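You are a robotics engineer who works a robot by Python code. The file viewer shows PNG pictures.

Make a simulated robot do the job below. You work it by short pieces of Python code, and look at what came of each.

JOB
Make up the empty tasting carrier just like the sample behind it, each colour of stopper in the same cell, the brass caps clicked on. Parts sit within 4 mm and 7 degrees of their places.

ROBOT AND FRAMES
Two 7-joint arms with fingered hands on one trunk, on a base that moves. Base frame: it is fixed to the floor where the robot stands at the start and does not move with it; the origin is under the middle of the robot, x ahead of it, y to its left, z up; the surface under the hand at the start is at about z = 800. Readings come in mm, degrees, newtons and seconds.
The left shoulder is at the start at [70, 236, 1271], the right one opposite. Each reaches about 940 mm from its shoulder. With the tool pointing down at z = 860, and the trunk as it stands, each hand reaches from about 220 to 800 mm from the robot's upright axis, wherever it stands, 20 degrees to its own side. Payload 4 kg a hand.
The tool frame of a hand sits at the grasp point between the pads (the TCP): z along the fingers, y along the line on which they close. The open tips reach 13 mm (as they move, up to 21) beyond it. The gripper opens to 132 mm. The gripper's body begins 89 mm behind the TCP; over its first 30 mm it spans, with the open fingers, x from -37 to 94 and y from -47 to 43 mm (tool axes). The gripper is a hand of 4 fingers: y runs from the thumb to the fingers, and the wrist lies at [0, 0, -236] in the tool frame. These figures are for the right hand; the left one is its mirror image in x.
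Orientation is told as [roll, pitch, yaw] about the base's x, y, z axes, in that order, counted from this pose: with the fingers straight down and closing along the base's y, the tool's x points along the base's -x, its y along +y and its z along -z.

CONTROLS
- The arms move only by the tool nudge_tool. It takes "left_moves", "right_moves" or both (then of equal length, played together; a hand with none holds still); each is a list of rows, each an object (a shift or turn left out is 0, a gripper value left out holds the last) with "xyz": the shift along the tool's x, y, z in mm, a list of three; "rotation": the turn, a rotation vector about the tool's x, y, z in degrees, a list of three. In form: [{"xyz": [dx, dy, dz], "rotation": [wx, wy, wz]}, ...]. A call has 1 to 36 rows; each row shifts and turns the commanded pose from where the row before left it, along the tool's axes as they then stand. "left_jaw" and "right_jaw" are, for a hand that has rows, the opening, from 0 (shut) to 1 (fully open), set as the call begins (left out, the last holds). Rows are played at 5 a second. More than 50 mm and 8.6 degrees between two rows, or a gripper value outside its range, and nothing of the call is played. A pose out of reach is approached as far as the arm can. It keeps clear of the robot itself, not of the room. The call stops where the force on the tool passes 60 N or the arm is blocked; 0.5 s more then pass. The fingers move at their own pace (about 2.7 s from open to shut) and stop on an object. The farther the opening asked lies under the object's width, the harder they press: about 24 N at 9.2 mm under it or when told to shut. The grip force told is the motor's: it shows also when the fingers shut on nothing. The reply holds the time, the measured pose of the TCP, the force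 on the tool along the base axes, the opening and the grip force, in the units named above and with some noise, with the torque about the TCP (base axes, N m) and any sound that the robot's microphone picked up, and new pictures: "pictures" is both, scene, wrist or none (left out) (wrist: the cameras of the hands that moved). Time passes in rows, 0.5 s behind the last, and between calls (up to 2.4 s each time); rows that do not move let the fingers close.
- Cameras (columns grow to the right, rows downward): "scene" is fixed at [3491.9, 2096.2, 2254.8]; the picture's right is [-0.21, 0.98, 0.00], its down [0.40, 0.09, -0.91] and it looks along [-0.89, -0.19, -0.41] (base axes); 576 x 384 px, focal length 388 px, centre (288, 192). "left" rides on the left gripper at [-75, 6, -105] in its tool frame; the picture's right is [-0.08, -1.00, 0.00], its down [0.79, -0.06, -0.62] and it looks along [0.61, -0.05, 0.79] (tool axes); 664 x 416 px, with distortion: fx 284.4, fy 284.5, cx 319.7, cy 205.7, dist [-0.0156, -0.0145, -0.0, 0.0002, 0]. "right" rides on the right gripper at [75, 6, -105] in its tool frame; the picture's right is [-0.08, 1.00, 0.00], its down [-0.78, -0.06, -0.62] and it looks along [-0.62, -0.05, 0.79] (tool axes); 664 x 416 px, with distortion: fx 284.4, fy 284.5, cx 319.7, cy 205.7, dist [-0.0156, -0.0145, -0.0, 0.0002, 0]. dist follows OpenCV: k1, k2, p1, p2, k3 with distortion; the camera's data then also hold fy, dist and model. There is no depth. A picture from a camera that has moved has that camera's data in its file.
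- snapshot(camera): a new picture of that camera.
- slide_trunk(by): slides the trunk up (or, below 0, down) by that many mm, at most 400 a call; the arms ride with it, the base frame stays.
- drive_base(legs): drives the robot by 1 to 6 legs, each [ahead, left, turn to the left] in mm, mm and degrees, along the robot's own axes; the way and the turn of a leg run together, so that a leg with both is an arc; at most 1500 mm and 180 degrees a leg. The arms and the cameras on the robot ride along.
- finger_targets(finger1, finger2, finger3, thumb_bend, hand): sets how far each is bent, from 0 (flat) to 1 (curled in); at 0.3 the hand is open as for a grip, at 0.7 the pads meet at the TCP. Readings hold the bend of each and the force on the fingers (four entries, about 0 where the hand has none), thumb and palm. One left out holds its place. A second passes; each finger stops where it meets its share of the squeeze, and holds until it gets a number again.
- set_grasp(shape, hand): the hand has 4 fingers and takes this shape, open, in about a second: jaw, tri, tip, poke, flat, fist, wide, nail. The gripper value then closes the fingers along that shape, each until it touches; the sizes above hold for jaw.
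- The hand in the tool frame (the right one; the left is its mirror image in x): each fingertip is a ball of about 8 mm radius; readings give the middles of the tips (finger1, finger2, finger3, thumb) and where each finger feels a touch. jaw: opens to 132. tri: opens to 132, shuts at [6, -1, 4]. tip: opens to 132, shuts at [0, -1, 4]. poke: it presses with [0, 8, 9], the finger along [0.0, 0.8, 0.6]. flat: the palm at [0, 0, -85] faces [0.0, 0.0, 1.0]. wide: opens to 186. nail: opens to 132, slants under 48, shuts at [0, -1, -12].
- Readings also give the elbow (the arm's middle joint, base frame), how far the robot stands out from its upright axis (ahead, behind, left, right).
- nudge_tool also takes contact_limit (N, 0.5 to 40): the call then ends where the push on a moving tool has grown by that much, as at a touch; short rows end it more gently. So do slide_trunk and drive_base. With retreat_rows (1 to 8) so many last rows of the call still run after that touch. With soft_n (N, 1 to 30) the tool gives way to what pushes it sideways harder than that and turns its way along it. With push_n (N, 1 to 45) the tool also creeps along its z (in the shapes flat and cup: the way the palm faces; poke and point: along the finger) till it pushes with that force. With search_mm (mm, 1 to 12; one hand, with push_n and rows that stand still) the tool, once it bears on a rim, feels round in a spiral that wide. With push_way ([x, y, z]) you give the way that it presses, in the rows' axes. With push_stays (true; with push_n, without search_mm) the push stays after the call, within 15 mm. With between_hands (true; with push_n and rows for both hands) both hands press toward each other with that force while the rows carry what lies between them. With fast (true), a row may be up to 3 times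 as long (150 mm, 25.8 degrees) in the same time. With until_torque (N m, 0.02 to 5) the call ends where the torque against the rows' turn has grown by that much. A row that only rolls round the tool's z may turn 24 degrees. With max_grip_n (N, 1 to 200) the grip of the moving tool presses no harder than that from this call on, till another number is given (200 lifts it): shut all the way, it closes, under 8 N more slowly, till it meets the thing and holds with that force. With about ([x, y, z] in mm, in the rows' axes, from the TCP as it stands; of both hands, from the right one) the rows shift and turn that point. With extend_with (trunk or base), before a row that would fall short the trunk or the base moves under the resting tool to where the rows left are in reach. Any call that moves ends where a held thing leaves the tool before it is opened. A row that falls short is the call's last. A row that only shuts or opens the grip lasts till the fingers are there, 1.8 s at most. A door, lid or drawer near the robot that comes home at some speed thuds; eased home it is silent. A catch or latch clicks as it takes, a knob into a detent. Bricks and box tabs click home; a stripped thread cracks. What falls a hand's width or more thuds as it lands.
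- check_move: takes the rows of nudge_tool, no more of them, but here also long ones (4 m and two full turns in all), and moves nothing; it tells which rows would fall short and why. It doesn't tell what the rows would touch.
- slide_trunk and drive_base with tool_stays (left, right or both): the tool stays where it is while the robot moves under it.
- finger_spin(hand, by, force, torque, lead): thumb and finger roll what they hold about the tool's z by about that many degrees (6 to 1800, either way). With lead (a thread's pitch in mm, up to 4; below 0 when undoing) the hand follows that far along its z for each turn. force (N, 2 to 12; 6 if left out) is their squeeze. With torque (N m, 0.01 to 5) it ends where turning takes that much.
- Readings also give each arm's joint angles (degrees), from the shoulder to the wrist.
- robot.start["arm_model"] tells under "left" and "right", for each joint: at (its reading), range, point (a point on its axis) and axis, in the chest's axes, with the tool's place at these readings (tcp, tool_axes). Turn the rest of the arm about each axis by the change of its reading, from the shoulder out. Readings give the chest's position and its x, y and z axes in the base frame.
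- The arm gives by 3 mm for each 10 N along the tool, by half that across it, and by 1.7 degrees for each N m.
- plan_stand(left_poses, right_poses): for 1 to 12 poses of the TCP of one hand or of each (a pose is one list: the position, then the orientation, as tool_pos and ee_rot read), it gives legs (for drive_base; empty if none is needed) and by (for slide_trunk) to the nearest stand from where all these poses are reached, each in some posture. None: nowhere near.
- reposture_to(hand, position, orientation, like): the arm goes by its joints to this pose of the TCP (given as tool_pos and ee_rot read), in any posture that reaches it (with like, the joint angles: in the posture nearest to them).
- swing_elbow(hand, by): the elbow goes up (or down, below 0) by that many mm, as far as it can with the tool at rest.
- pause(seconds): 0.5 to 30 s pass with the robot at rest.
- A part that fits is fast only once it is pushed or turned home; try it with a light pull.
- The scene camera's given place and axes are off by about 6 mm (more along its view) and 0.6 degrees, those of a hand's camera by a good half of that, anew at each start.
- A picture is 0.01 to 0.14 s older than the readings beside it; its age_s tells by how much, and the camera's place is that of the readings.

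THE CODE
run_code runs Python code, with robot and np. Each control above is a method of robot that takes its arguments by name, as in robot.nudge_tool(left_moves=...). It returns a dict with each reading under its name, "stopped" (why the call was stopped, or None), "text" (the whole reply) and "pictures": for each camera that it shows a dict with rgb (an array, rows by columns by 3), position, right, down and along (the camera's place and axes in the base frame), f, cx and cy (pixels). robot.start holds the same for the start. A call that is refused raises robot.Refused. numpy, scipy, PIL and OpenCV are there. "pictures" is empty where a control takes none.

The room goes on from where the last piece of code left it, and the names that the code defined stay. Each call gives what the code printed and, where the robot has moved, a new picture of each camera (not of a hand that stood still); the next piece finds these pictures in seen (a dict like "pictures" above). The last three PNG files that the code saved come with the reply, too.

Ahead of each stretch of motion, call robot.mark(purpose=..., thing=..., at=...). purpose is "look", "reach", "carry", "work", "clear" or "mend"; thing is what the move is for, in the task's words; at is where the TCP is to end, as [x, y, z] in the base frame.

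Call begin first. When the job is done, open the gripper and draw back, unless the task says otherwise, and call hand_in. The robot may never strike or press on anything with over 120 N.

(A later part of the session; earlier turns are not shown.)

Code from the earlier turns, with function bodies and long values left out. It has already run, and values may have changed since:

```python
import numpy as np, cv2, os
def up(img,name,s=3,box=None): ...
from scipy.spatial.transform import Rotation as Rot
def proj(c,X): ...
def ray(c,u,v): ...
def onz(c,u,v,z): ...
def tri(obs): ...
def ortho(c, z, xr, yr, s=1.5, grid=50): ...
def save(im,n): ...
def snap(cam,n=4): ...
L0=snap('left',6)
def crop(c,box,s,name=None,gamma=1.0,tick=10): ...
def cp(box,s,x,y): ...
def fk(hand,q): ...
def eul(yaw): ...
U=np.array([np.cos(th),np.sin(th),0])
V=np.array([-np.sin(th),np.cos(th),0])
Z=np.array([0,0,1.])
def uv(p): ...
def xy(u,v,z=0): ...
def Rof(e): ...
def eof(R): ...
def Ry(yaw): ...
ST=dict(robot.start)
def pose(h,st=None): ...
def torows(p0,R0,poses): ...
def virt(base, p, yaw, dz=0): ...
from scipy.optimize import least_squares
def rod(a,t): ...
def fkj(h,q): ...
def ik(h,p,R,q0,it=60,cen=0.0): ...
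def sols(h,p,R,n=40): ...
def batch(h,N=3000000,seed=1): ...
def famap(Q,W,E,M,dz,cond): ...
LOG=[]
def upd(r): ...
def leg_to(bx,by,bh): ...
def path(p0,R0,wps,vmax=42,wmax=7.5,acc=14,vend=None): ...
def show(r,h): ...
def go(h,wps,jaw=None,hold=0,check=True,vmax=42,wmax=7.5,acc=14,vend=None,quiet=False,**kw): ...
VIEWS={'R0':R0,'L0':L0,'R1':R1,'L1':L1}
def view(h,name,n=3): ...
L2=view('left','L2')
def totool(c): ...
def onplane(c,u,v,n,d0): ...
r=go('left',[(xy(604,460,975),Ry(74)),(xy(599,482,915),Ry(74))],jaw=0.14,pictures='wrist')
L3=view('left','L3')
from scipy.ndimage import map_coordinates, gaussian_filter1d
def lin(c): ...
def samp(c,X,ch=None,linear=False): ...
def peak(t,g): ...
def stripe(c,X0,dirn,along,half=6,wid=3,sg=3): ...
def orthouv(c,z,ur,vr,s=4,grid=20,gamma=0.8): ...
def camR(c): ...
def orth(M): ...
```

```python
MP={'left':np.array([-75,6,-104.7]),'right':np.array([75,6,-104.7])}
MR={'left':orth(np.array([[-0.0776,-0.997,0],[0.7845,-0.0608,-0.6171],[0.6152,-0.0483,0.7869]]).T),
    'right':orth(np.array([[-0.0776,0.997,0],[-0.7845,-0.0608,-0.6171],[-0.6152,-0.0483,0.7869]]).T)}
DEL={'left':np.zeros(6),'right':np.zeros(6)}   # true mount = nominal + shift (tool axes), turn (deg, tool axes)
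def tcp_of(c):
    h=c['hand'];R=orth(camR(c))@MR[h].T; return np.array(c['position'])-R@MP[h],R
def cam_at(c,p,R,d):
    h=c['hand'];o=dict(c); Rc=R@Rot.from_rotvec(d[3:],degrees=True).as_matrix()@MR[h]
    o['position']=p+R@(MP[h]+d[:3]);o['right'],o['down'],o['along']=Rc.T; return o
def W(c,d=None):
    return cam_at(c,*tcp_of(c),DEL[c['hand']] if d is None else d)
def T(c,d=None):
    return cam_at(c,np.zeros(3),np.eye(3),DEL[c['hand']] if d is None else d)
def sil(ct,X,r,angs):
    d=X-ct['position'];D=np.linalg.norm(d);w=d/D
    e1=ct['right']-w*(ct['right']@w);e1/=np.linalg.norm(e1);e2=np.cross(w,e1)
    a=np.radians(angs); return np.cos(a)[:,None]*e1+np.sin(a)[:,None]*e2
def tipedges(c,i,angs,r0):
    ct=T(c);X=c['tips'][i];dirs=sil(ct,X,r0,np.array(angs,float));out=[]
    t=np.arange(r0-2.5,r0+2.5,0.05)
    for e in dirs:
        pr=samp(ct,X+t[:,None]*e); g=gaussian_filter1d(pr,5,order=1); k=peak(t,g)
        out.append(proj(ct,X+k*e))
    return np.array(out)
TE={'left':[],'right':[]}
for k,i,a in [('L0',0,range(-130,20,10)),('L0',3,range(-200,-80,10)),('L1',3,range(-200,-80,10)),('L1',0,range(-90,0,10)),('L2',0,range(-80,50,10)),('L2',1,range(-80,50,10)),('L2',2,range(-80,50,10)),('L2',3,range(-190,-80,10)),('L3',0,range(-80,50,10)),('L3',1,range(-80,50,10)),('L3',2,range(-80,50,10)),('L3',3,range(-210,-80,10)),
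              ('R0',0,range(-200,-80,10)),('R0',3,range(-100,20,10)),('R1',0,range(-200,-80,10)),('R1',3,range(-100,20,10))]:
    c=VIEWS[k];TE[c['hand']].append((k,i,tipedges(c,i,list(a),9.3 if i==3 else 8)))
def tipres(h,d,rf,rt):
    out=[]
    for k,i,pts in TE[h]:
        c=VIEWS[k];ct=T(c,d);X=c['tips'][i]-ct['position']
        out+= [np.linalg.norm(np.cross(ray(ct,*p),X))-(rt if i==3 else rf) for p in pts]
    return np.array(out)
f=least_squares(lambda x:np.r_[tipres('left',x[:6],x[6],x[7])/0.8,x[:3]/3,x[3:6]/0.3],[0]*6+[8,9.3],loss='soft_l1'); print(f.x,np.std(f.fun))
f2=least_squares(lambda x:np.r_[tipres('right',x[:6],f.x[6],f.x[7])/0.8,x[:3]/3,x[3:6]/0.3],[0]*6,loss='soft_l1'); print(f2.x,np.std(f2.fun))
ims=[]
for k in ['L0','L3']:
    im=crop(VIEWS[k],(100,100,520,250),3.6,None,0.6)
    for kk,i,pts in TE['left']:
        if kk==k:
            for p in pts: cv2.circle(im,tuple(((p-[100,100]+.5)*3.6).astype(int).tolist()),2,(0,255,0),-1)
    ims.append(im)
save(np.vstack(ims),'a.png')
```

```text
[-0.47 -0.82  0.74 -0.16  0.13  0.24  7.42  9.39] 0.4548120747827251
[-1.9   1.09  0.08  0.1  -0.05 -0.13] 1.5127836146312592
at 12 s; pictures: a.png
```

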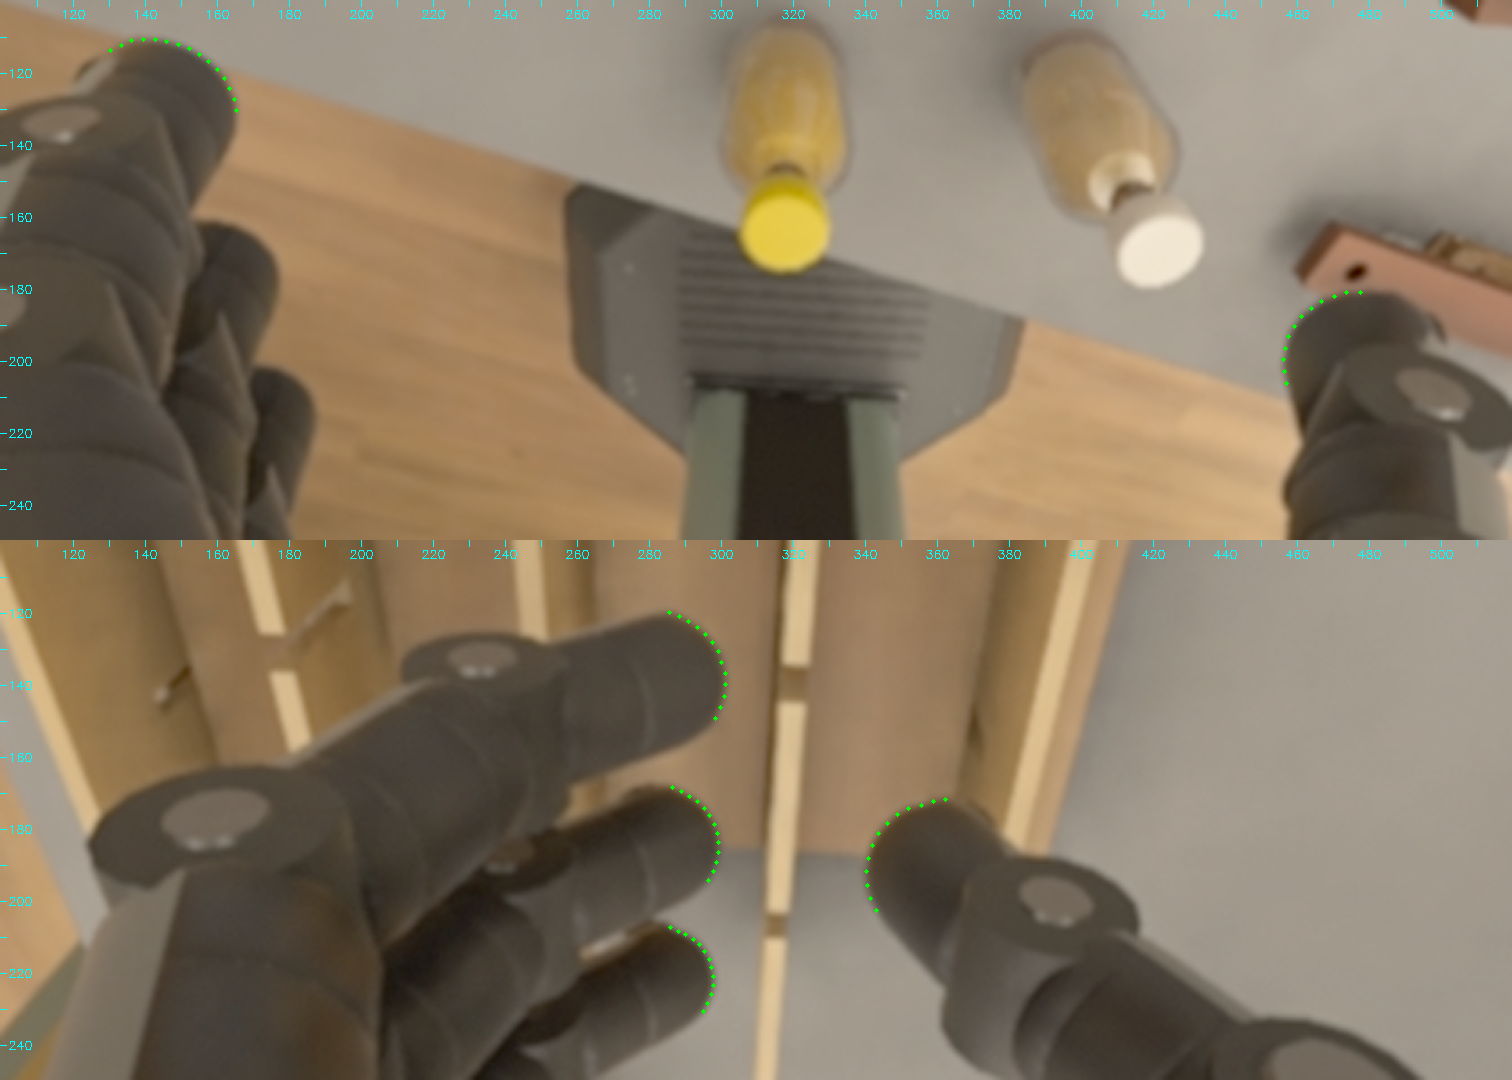

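```python
DEL['left']=f.x[:6].copy(); DEL['right']=f2.x.copy()
print(tri([(W(L3),311.6,256.5),(W(L2),291,18.3)]), tri([(W(L3),177,130.5),(W(L0),35,8.8)]))
w=W(L3); zt=858.5
pts=[]
for v in [545,520,505,495,470,455,442,420,405,390]:
    a,b=stripe(w,xy(599.5,v,zt),U,V); pts.append((v,599.5+(a+b)/2,b-a))
pts=np.array(pts); k=np.polyfit(pts[:,0],pts[:,1],1); print(pts[:,2],k)
sl=[]
for v in [535,484,432]:
    a,b=stripe(w,xy(np.polyval(k,v),v,zt),V,U,6,0.8); sl.append(v+(a+b)/2); print('slot',round(v+a,2),round(v+b,2))
a,b=stripe(w,xy(np.polyval(k,381),381,zt),V,U,6,0.8); print('end',381+a)
vc=sl[1];uc=np.polyval(k,vc);yaw=74-np.degrees(np.arctan(k[0])); print(uc,vc,yaw)
CUR={}
def cur(h,c): CUR[h]=(tcp_of(c),ST['t'])
_pose=pose
def pose(h,st=None):
    if st is None and h in CUR and CUR[h][1]==ST['t']: return CUR[h][0]
    return _pose(h,st)
def view(h,name,n=3):
    c=snap(h,n); c['tcp']=_pose(h); c['hand']=h; c['tips']=np.array(ST[h+'_fingertips']); VIEWS[name]=c; cur(h,c); return c
cur('left',L3); print(pose('left')[0],eof(pose('left')[1]))
```

```text
(array([681.23, 200.61, 858.71]), [[-0.2, 0.0], [0.2, -0.0]]) (array([627.41, 323.35, 858.14]), [[0.3, 0.0], [-0.1, 0.2]])
[4.4  4.45 4.35 4.45 4.5  4.57 4.26 4.11 4.11 4.09] [ -0.01 603.23]
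slot 538.59 532.26
slot 487.71 481.04
slot 436.12 429.75
end 380.1315207066147
598.7611313189095 484.378103440839 74.52899958487063
[708.54 299.28 913.15] [-0.12 -0.13 74.14]
at 12 s; pictures: none, as the robot has not moved
```

```python
def still(h,n=1,jaw=None,quiet=False,**kw):
    a={h+'_moves':[{'xyz':[0,0,0]}]*n}
    if jaw is not None: a[h+'_jaw']=float(jaw)
    r=upd(robot.nudge_tool(**a,**kw))
    if not quiet: show(r,h)
    return r
r=go('left',[(xy(598.8,484.4,885),Ry(74.5)),(xy(598.8,484.4,856.5),Ry(74.5))],jaw=0.1,acc=8,vmax=20,contact_limit=6)
if not r['stopped']:
    r=still('left',2,jaw=0)
L4=view('left','L4'); print(uv(pose('left')[0]),pose('left')[0],eof(pose('left')[1]))
crop(L4,(0,0,664,416),2.4,'a.png',0.8,20)
```

```text
t=14.7; stopped=None; tool_pos=[707.6, 301.0, 857.2]; ee_rot=[0.1, 0.1, 74.7]; contact_force=[-0.2, 0.2, -0.6]; torque=[0.02, -0.02, 0.0]; grip_width=12.1; grasp_force=0.1; finger forces=[0.0, 0.0, 0.0, 0.1, 0.0, 0.0]; fingertips=[[-23.0, 14.9, 5.6], [-0.4, 15.2, 6.4], [22.4, 15.2, 6.2], [0.3, -16.5, 4.3]]; joint angles=[70.3, 84.2, -128.5, 75.4, -32.4, 10.4, -80.7] uv [597.22 484.38]
  >> ["left joints allow a turn about the tool's z of: [90.0, -250.0]"]
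  rows 5 err [-1.52  0.42  0.7 ]
t=16.2; stopped=None; tool_pos=[707.2, 301.3, 857.5]; ee_rot=[0.1, 0.1, 74.7]; contact_force=[-0.9, 0.7, -0.1]; torque=[0.02, 0.02, 0.03]; grip_width=0.0; grasp_force=18.4; finger forces=[3.9, 0.0, 3.8, 0.1, 111.5, 0.0]; fingertips=[[-23.1, 4.5, 3.9], [-0.3, 4.6, 5.1], [22.6, 4.6, 4.5], [-0.2, -4.6, 1.0]]; joint angles=[70.3, 84.2, -128.5, 75.5, -32.4, 10.3, -80.7] uv [596.75 484.56]
  >> ["left joints allow a turn about the tool's z of: [90.0, -250.0]"]
[598.66 483.2 ] [708.66 299.47 856.46] [ 0.11 -0.02 74.66]
at 16 s; pictures: scene, left, a.png
```

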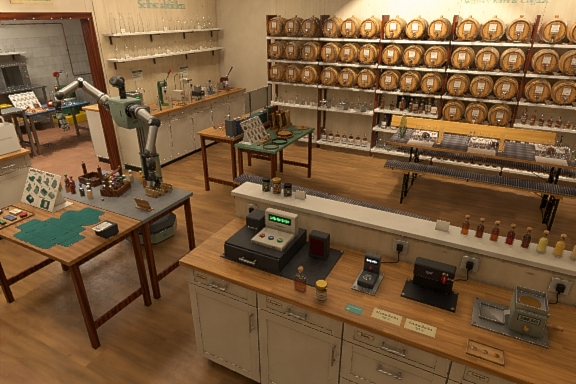

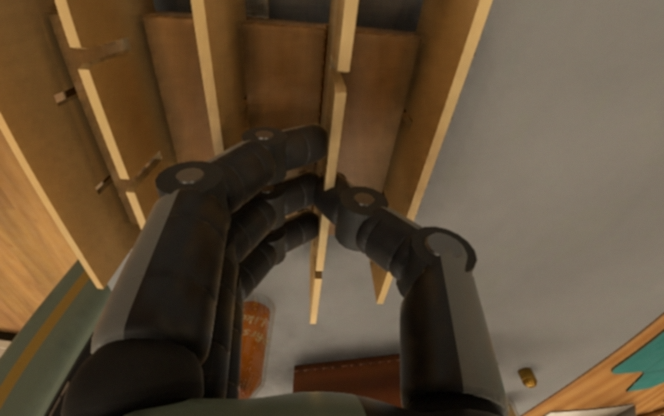

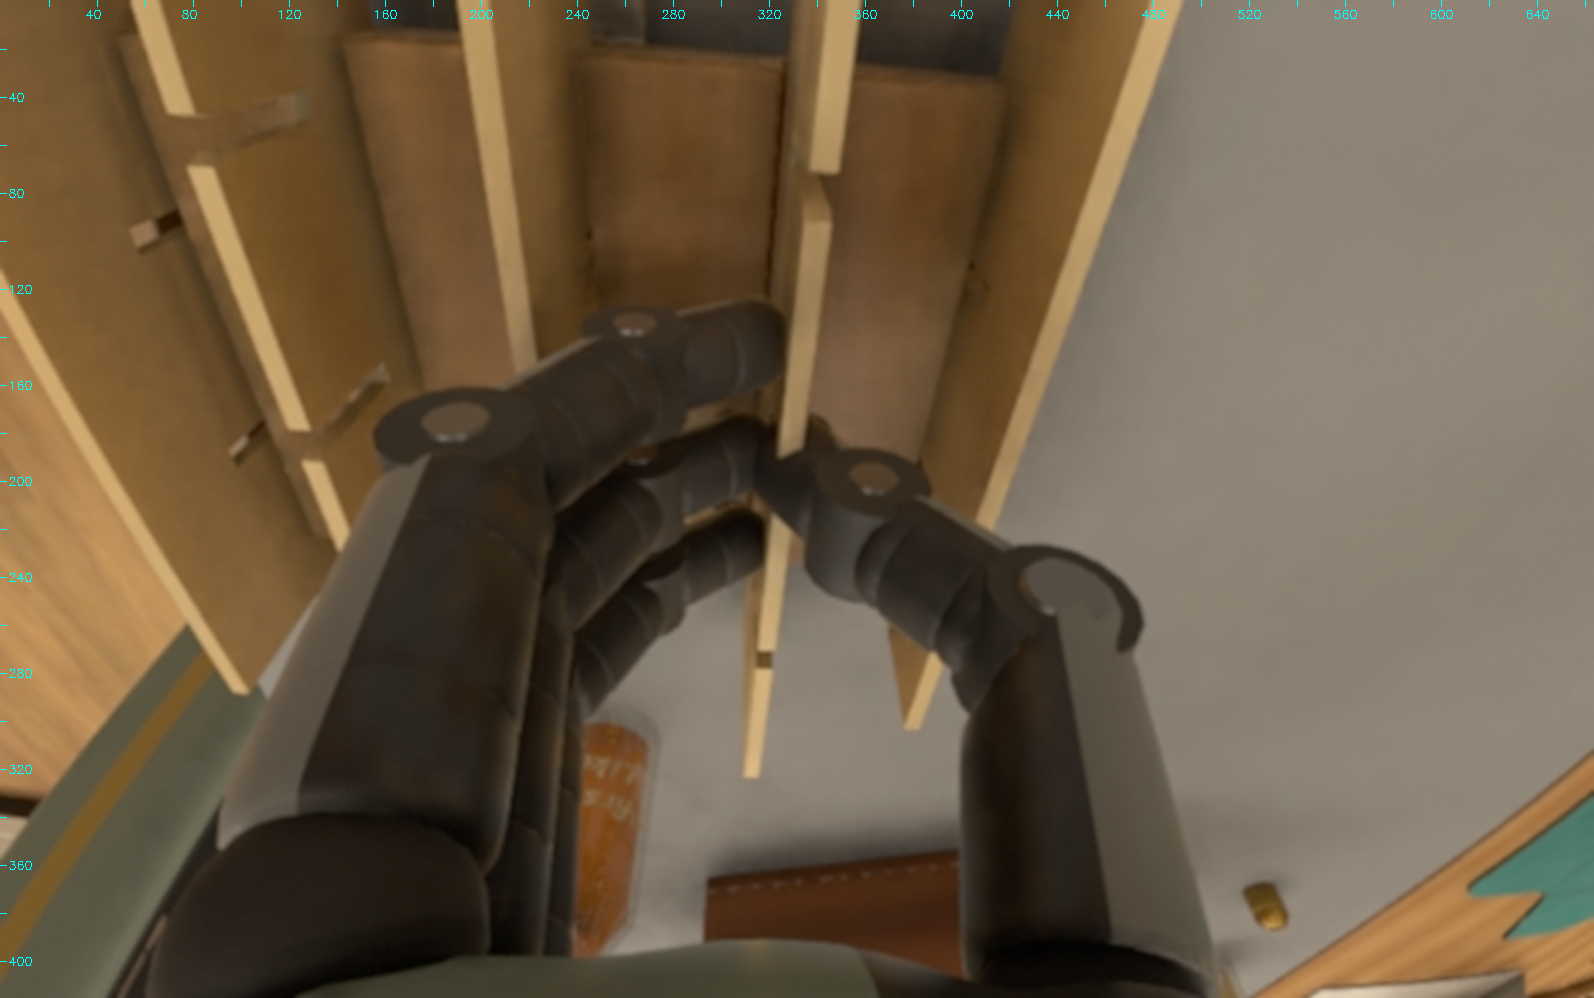

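```python
robot.mark(purpose='mend',thing='long divider',at=[float(x) for x in xy(598.9,471.2,856)])
r=still('left',2,jaw=0.11)
L5=view('left','L5')
crop(L5,(200,0,460,340),3,'a.png',0.8,20)
```

```text
t=17.7; stopped=None; tool_pos=[704.1, 300.0, 859.0]; ee_rot=[0.4, 0.0, 74.8]; contact_force=[-6.7, 1.1, 2.3]; torque=[-0.03, 0.04, -0.01]; grip_width=15.6; grasp_force=0.0; finger forces=[0.0, 0.0, 0.1, 0.0, 109.1, 0.0]; fingertips=[[-23.1, 16.4, 5.4], [-0.5, 15.1, 5.7], [23.1, 14.7, 5.4], [-0.3, -14.8, 1.9]]; joint angles=[70.3, 84.3, -128.6, 75.6, -32.7, 10.3, -80.8] uv [594.13 482.45]
  >> ["left joints allow a turn about the tool's z of: [90.0, -250.0]"]
at 18 s; pictures: scene, left, a.png
```

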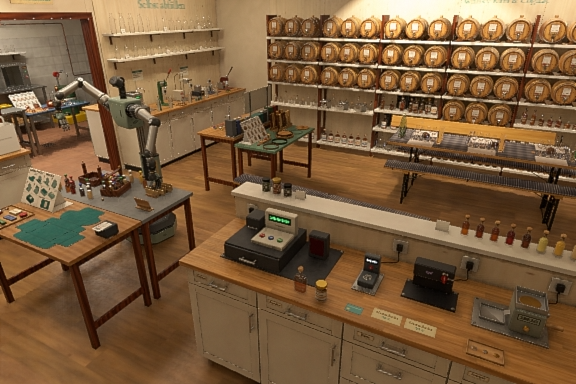

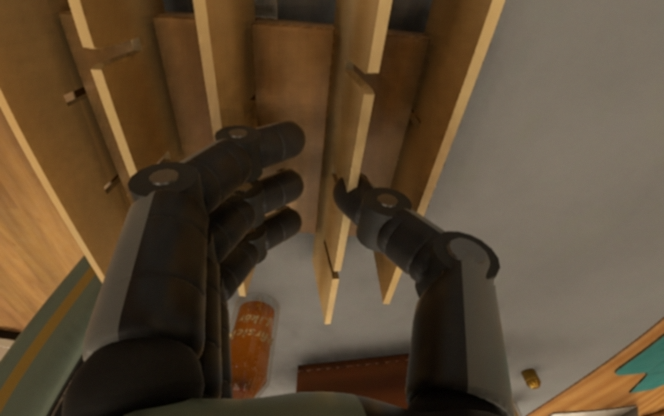

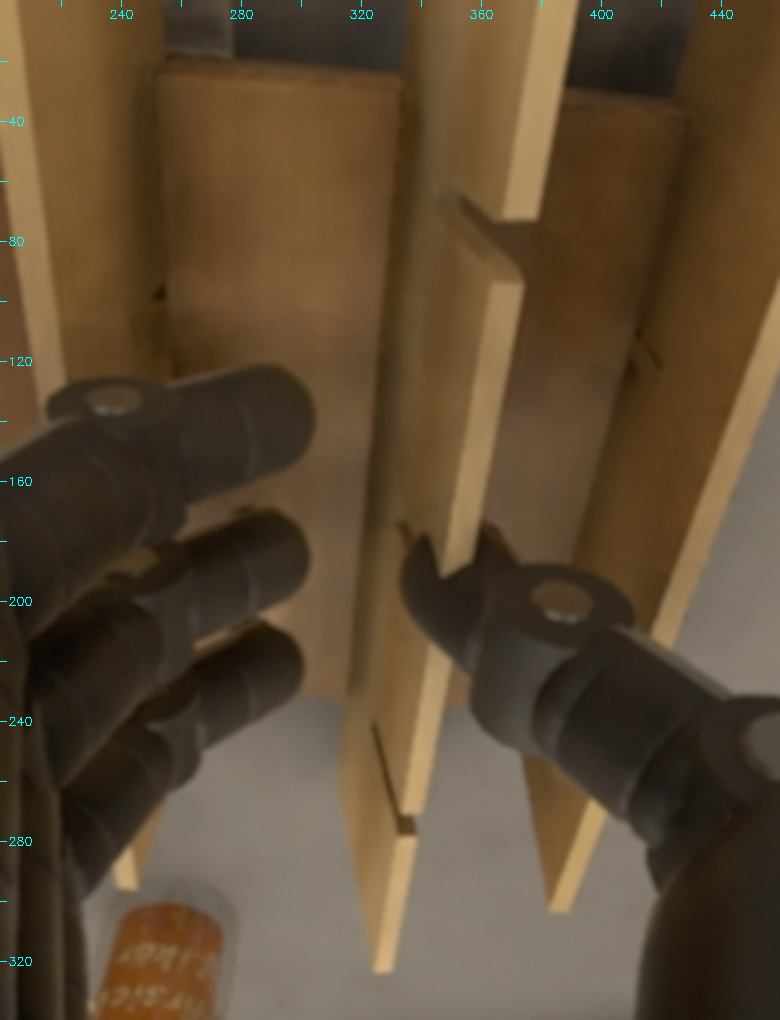

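```python
r=upd(robot.pause(seconds=2)); show(r,'left')
L6=view('left','L6')
crop(L6,(200,0,460,340),3,'a.png',0.8,20)
print(uv(pose('left')[0]),pose('left')[0],eof(pose('left')[1]))
```

```text
t=19.7; stopped=None; tool_pos=[704.0, 301.0, 858.2]; ee_rot=[0.4, 0.0, 74.8]; contact_force=[-8.3, 0.8, 3.8]; torque=[0.05, 0.03, -0.05]; grip_width=13.9; grasp_force=0.0; finger forces=[0.1, 0.0, 0.0, 0.0, 109.2, 0.0]; fingertips=[[-23.1, 16.4, 5.4], [-0.5, 15.1, 5.7], [23.1, 14.7, 5.4], [0.8, -16.2, 3.6]]; joint angles=[70.4, 84.5, -128.6, 75.7, -32.8, 10.3, -80.9] uv [593.76 483.39]
[593.53 483.02] [703.67 300.71 857.16] [ 0.43 -0.07 74.7 ]
at 20 s; pictures: scene, a.png
```

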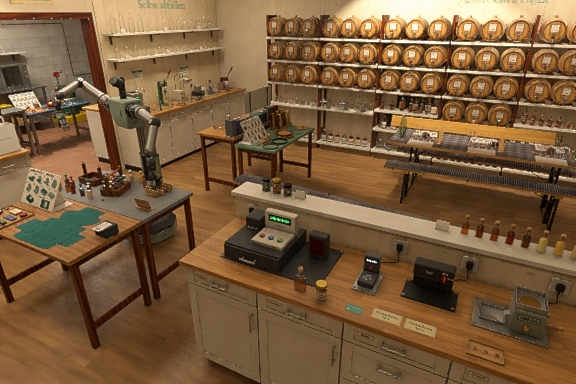

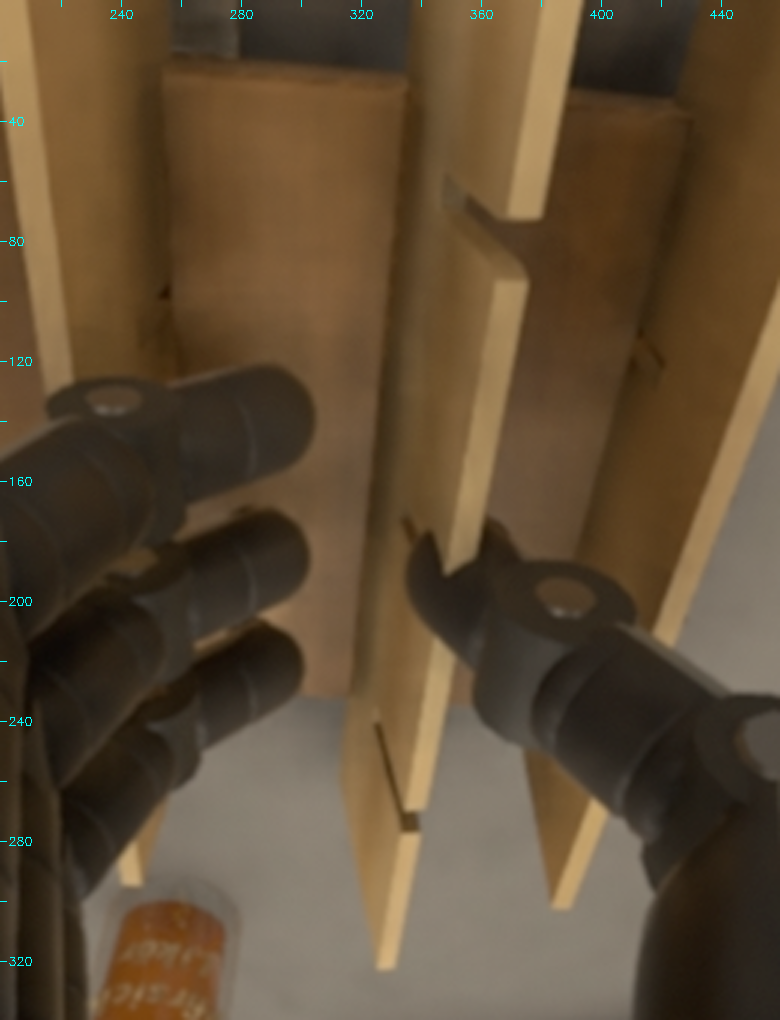

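```python
print(ST['left_bend'])
def twist(h,deg,about,step=1.5):
    n=int(np.ceil(abs(deg)/step))
    r=upd(robot.nudge_tool(**{h+'_moves':[{'rotation':[0,0,deg/n]}]*n},about=about)); show(r,h); return r
r=twist('left',7,[0,-16,3])
L7=view('left','L7')
crop(L7,(160,0,500,340),3,'a.png',0.8,20)
```

```text
[0.65, 0.65, 0.65, 0.66]
t=21.0; stopped=None; tool_pos=[703.8, 301.6, 858.9]; ee_rot=[0.4, 0.2, 67.7]; contact_force=[-7.2, 0.9, 1.3]; torque=[0.0, 0.03, -0.07]; grip_width=16.3; grasp_force=0.0; finger forces=[0.0, 0.0, 0.0, 0.1, 102.6, 0.1]; fingertips=[[-23.1, 16.4, 5.4], [-0.5, 15.1, 5.7], [23.1, 14.7, 5.4], [0.6, -16.4, 2.4]]; joint angles=[70.4, 84.3, -128.8, 75.1, -32.6, 11.1, -88.0] uv [593.4  483.91]
  >> ["left joints allow a turn about the tool's z of: [80.0, -260.0]"]
at 21 s; pictures: scene, left, a.png
```

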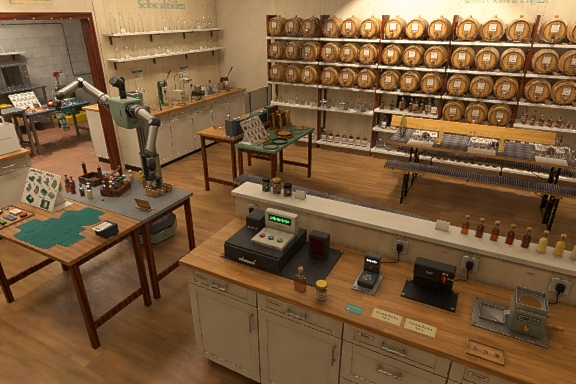

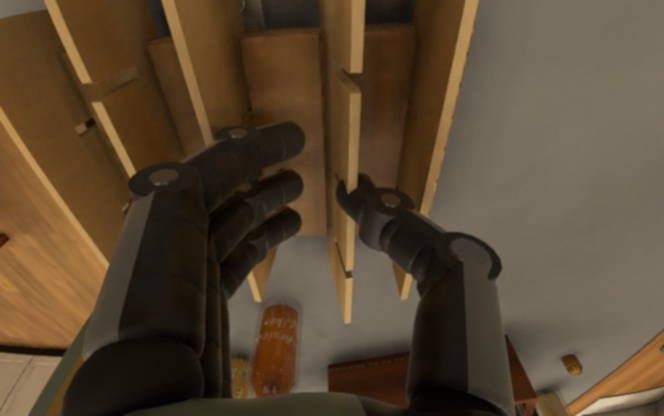

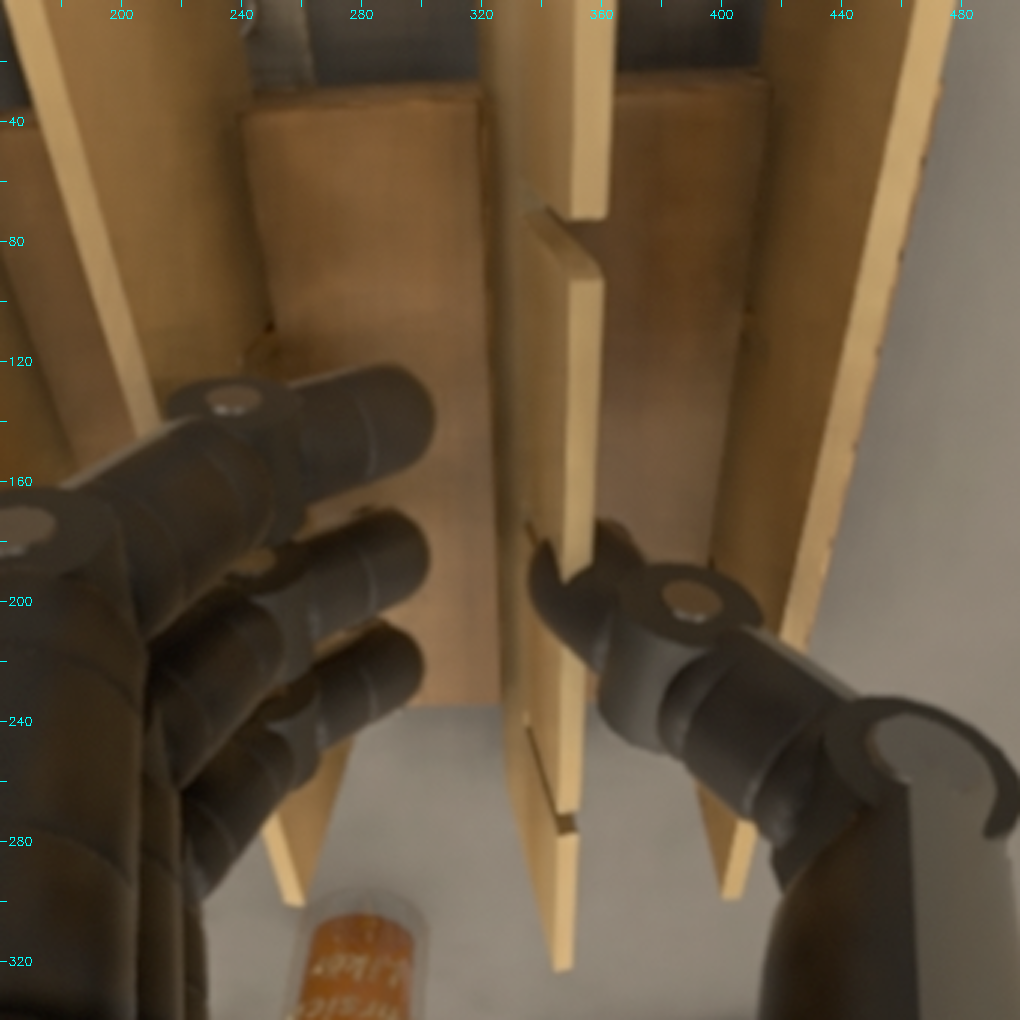

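```python
def twist(h,deg,about,step=1.5,shift=(0,0,0)):
    n=int(np.ceil(abs(deg)/step))
    r=upd(robot.nudge_tool(**{h+'_moves':[{'rotation':[0,0,deg/n],'xyz':[x/n for x in shift]}]*n},about=about)); show(r,h); return r
r=twist('left',-14,[0,-16,3],2,(0,-2,0))
L8=view('left','L8')
crop(L8,(160,0,500,340),3,'a.png',0.8,20)
```

```text
t=22.6; stopped=None; tool_pos=[705.6, 299.8, 858.1]; ee_rot=[0.6, 0.0, 81.4]; contact_force=[-9.5, 1.3, 4.0]; torque=[0.03, 0.0, 0.02]; grip_width=13.8; grasp_force=0.0; finger forces=[0.0, 0.0, 0.0, 0.0, 106.0, 0.1]; fingertips=[[-23.1, 16.4, 5.4], [-0.5, 15.1, 5.7], [23.1, 14.7, 5.4], [0.3, -15.3, 2.8]]; joint angles=[69.0, 84.1, -126.8, 75.2, -33.4, 10.6, -74.3] uv [595.63 482.68]
  >> ["left joints allow a turn about the tool's z of: [100.0, -250.0]"]
at 23 s; pictures: scene, left, a.png
```

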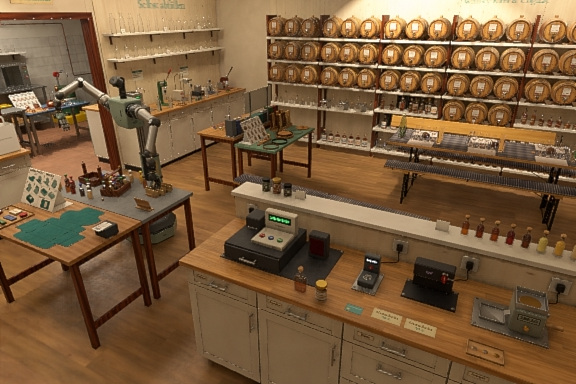

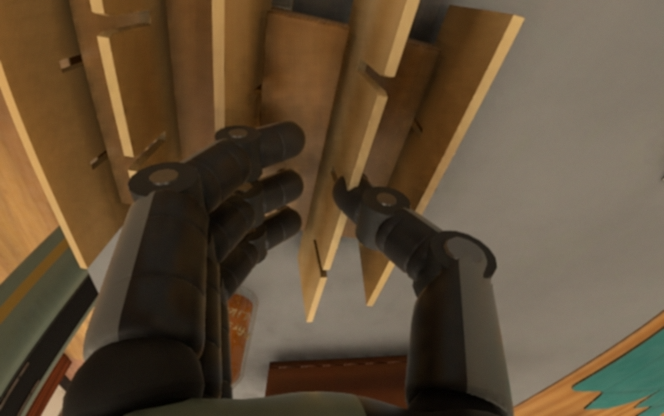

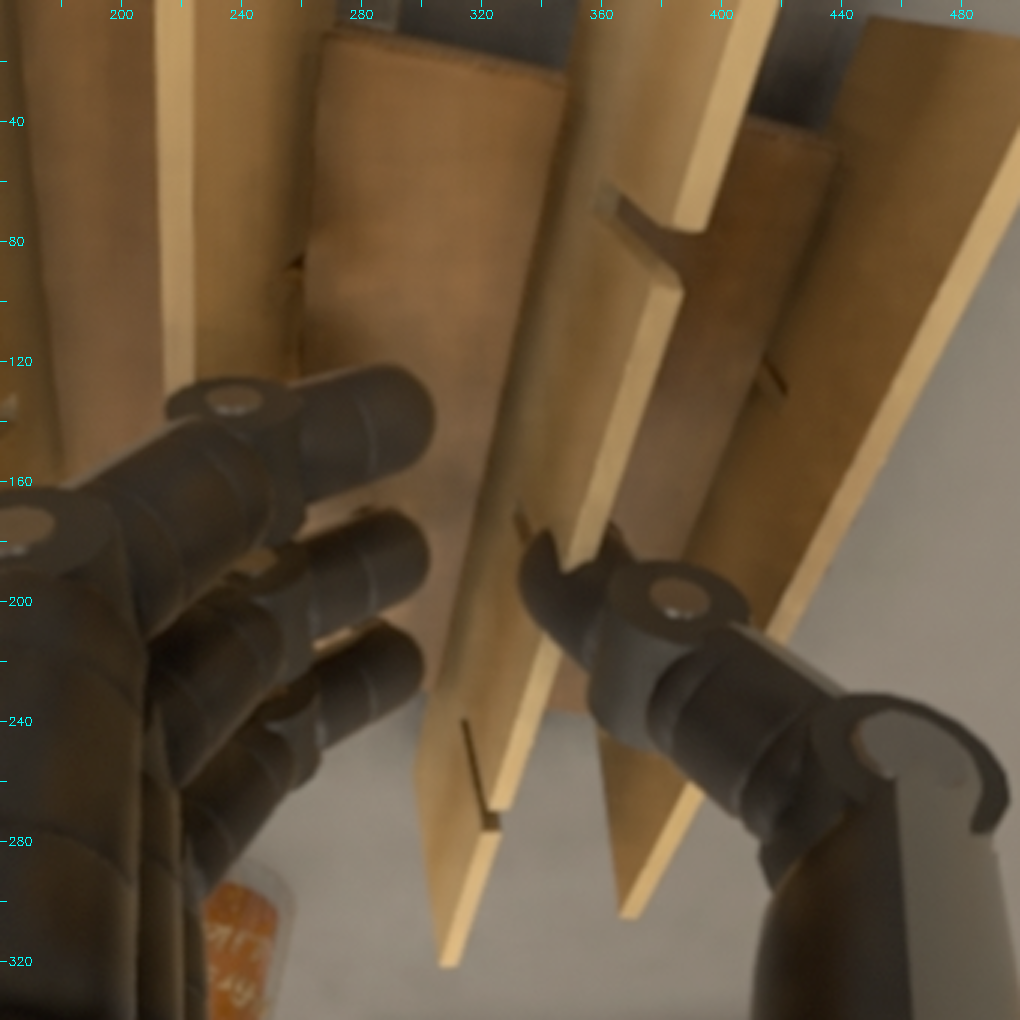

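```python
r=twist('left',7,[0,-16,3],0.8,(0,0,-7))
L9=view('left','L9'); print(uv(pose('left')[0]),pose('left')[0],eof(pose('left')[1]))
crop(L9,(160,0,500,340),3,'a.png',0.8,20)
```

```text
t=24.9; stopped=None; tool_pos=[703.6, 300.8, 861.7]; ee_rot=[0.9, 0.0, 74.7]; contact_force=[-12.3, -0.8, -7.6]; torque=[0.04, 0.14, -0.02]; grip_width=13.7; grasp_force=0.0; finger forces=[0.1, 0.0, 0.1, 0.0, 109.5, 0.1]; fingertips=[[-23.1, 16.4, 5.4], [-0.5, 15.1, 5.7], [23.1, 14.7, 5.4], [-0.1, -16.8, 4.4]]; joint angles=[69.7, 85.0, -126.6, 76.1, -34.5, 10.0, -81.5] uv [593.43 483.09]
  >> ["left joints allow a turn about the tool's z of: [90.0, -250.0]"]
[593.01 483.26] [703.24 301.08 860.08] [ 0.88 -0.03 74.61]
at 25 s; pictures: scene, left, a.png
```

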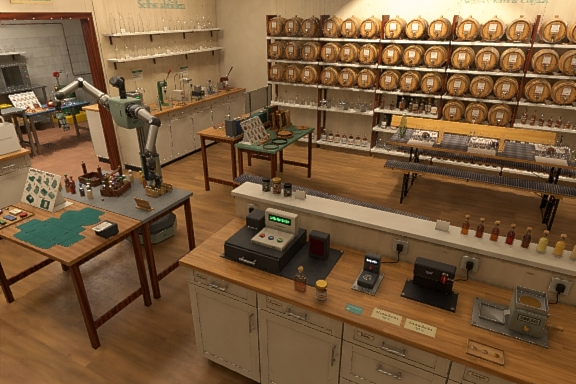

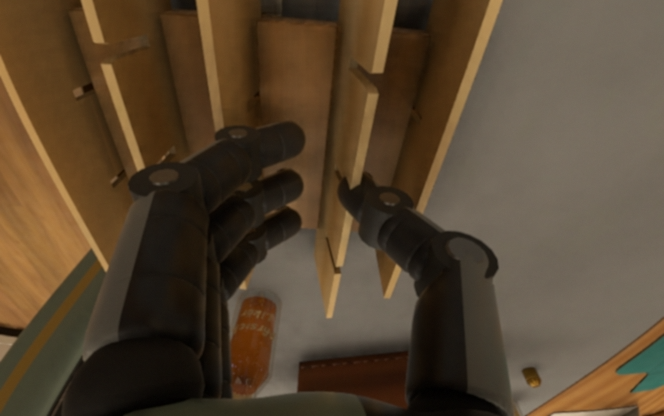

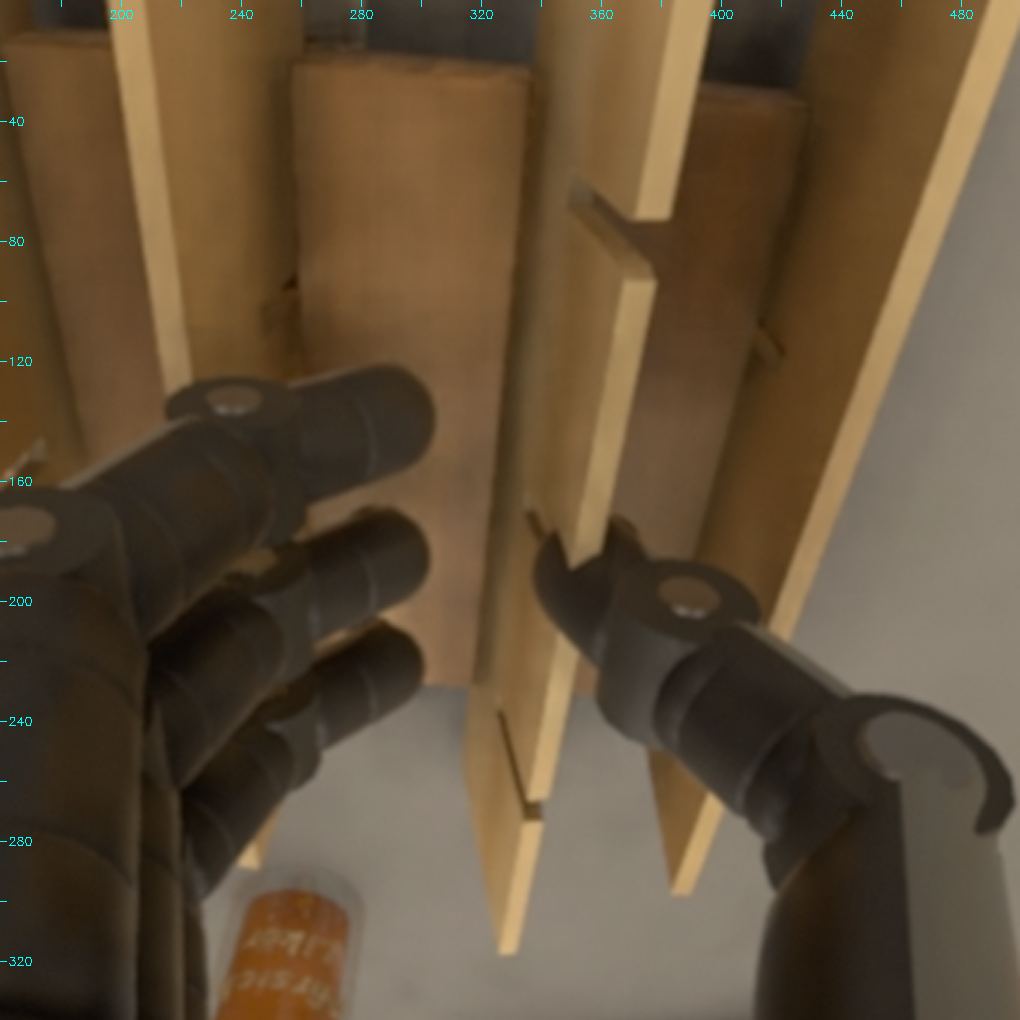

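```python
r=upd(robot.pause(seconds=2)); show(r,'left')
L10=view('left','L10')
for k in ['L4','L5','L6','L7','L8','L9','L10']:
    c=VIEWS[k];ct=T(c)
    # thumb hub centre and top-edge stripe in the tool frame
    print(k,c['tips'][3],proj(ct,c['tips'][3]))
ims=[crop(VIEWS[k],(300,160,400,240),5,None,0.55) for k in ['L4','L6','L7','L8','L9','L10']]
save(np.vstack([np.hstack(ims[:3]),np.hstack(ims[3:])]),'a.png')
print([k for k in r if 'touch' in k or 'feel' in k], r['text'])
```

```text
t=26.9; stopped=None; tool_pos=[704.1, 300.4, 861.6]; ee_rot=[0.8, 0.0, 74.6]; contact_force=[-11.0, -1.4, -7.6]; torque=[0.08, 0.12, -0.01]; grip_width=14.7; grasp_force=0.0; finger forces=[0.1, 0.0, 0.1, 0.1, 109.4, 0.1]; fingertips=[[-23.1, 16.4, 5.4], [-0.5, 15.1, 5.7], [23.1, 14.7, 5.4], [-0.1, -17.9, 3.5]]; joint angles=[69.7, 84.9, -126.6, 76.1, -34.4, 9.9, -81.5] uv [594.02 482.84]
L4 [-0.2 -4.6  1. ] [329.64 193.82]
L5 [ -0.3 -14.8   1.9] [351.75 193.86]
L6 [  0.8 -16.2   3.6] [354.08 193.81]
L7 [  0.6 -16.4   2.4] [354.81 195.01]
L8 [  0.3 -15.3   2.8] [352.47 193.83]
L9 [ -0.1 -16.8   4.4] [355.49 191.32]
L10 [ -0.1 -17.9   3.5] [358.02 192.59]
['left_touch'] t: 26.9
left_tool_pos: [704.1, 300.4, 861.6]
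left_ee_rot: [0.8, 0.0, 74.6]
left_contact_force: [-11.0, -1.4, -7.6]
left_mean force: [-10.95, -1.88, -7.42]
left_torque: [0.08, 0.12, -0.01]
left_grip_width: 14.7
left_grasp_force: 0.0
left_shape: jaw
left_bend: [0.65, 0.65, 0.65, 0.65]
left_finger forces: [0.1, 0.0, 0.1, 0.1, 109.4, 0.1]
left_fingertips: [[-23.1, 16.4, 5.4], [-0.5, 15.1, 5.7], [23.1, 14.7, 5.4], [-0.1, -17.9, 3.5]]
left_touch: [-, -, -, [0.5, -12.5, 0.1]]
left_joint angles: [69.7, 84.9, -126.6, 76.1, -34.4, 9.9, -81.5]
left_elbow: [529.2, 285.4, 1399.9]
right_tool_pos: [414.2, -764.3, 1262.0]
right_ee_rot: [0.1, 0.1, -27.0]
right_contact_force: [0.1, 0.3, 0.2]
right_mean force: [-0.01, -0.07, -0.14]
right_torque: [0.02, -0.01, 0.0]
right_grip_width: 131.7
right_grasp_force: 0.1
right_shape: jaw
right_bend: [0.3, 0.3, 0.3, 0.3]
right_finger forces: [0.0, 0.1, 0.1, 0.1, 0.0, 0.0]
right_fingertips: [[22.9, 74.5, 5.0], [-0.1, 74.7, 4.9], [-22.7, 74.5, 4.5], [-0.1, -74.8, 3.7]]
right_joint angles: [-27.0, 133.2, 21.6, 105.5, -66.2, 32.6, 41.0]
right_elbow: [130.8, -702.1, 1641.5]
trunk travel left (down, up): [-920.0, 20.0]
robot x, y, heading: [164.5, -177.0, -27.1]
stands out: [543.0, 288.0, 770.0, 564.0]
chest position: [167.5, -178.7, 1437.8]
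chest axes: [[0.8919, -0.4521, -0.0015], [0.4521, 0.8919, -0.0008], [0.0017, 0.0, 1.0]]
at 27 s; pictures: scene, a.png
```

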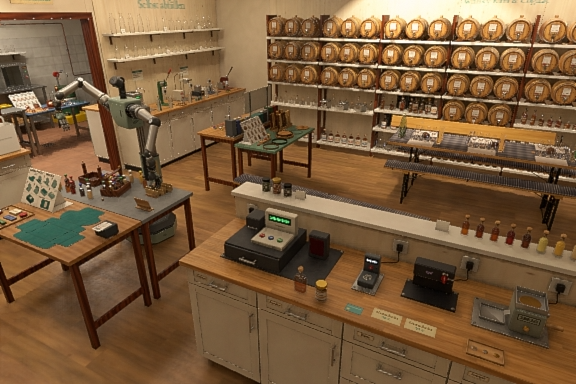

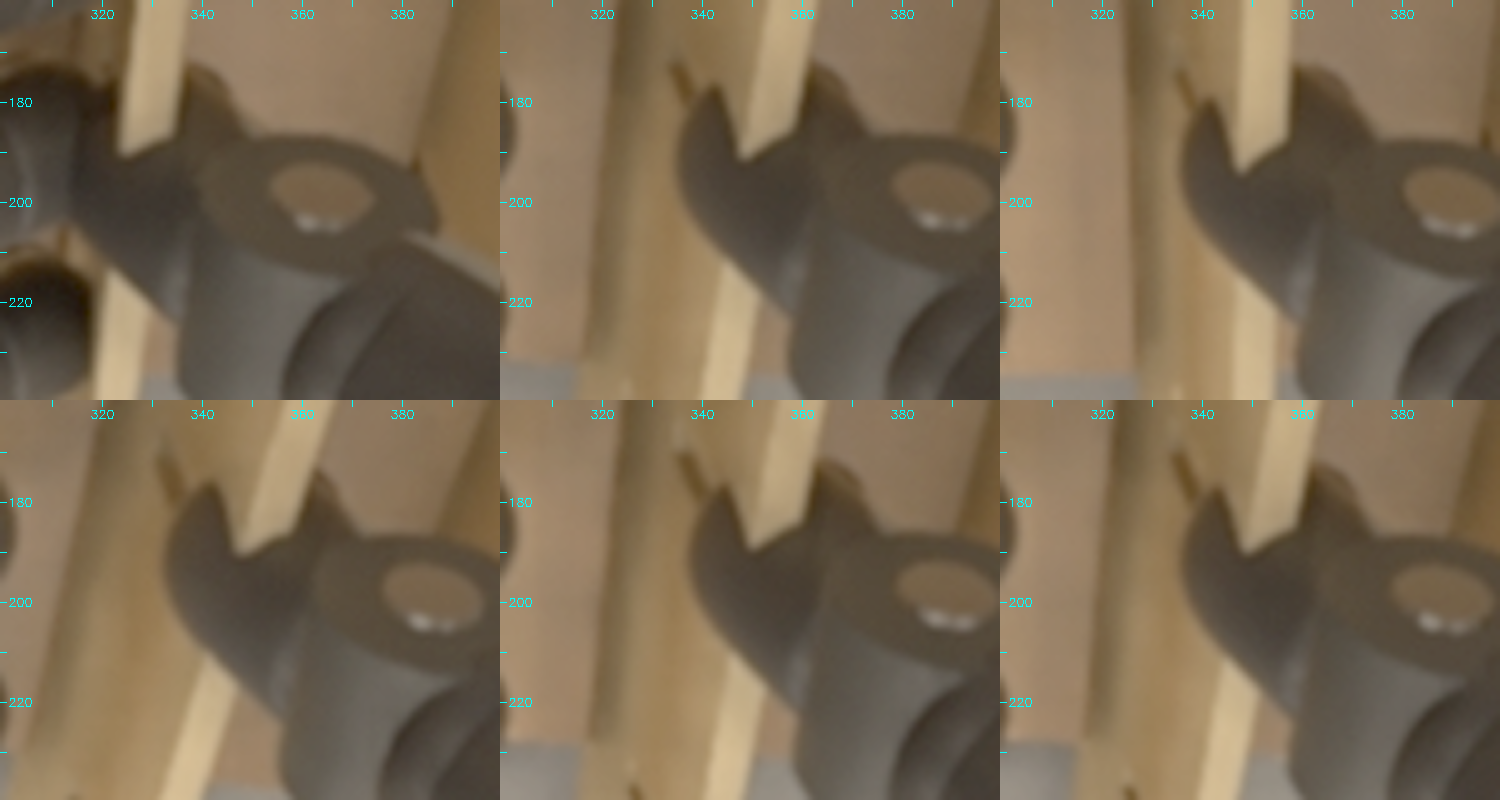

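```python
def shift(h,d,n,quiet=False,**kw):
    r=upd(robot.nudge_tool(**{h+'_moves':[{'xyz':[float(x)/n for x in d]}]*n},**kw))
    if not quiet: show(r,h); print('   touch',r.get(h+'_touch'))
    return r
r=shift('left',(0,-5,5),4)
if r['left_finger forces'][4]>20 and r['left_finger forces'][4]<113:
    r=shift('left',(0,-5,0),4)
L11=view('left','L11'); print(uv(pose('left')[0]),pose('left')[0],eof(pose('left')[1]))
crop(L11,(160,0,500,340),3,'a.png',0.8,20)
```

```text
t=28.1; stopped=None; tool_pos=[708.5, 299.9, 858.5]; ee_rot=[0.7, 0.2, 74.6]; contact_force=[-12.3, -0.4, -0.4]; torque=[0.05, -0.02, -0.03]; grip_width=13.8; grasp_force=0.0; finger forces=[0.1, 0.0, 0.1, 0.1, 109.4, 0.1]; fingertips=[[-23.1, 16.4, 5.4], [-0.5, 15.1, 5.7], [23.1, 14.7, 5.4], [0.0, -13.2, 1.8]]; joint angles=[69.1, 83.8, -126.6, 74.7, -33.9, 10.9, -81.1] uv [598.39 483.57]
  >> ["left joints allow a turn about the tool's z of: [90.0, -250.0]"]
   touch [None, None, None, [-0.9, -9.6, -1.1]]
t=29.3; stopped=None; tool_pos=[708.5, 299.9, 859.0]; ee_rot=[1.1, 0.1, 74.8]; contact_force=[-19.9, 0.6, 0.5]; torque=[0.04, -0.04, -0.04]; grip_width=13.3; grasp_force=0.0; finger forces=[0.1, 0.0, 0.1, 0.0, 109.6, 0.0]; fingertips=[[-23.1, 16.4, 5.4], [-0.5, 15.1, 5.7], [23.1, 14.7, 5.4], [-0.1, -13.2, 2.6]]; joint angles=[69.1, 83.4, -126.5, 74.3, -34.4, 11.2, -81.1] uv [598.39 483.57]
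  >> ["left joints allow a turn about the tool's z of: [90.0, -250.0]"]
   touch [None, None, None, [0.2, -8.8, -1.9]]
[597.8  482.66] [707.69 299.19 859.12] [ 1.    0.08 74.77]
at 29 s; pictures: scene, left, a.png
```

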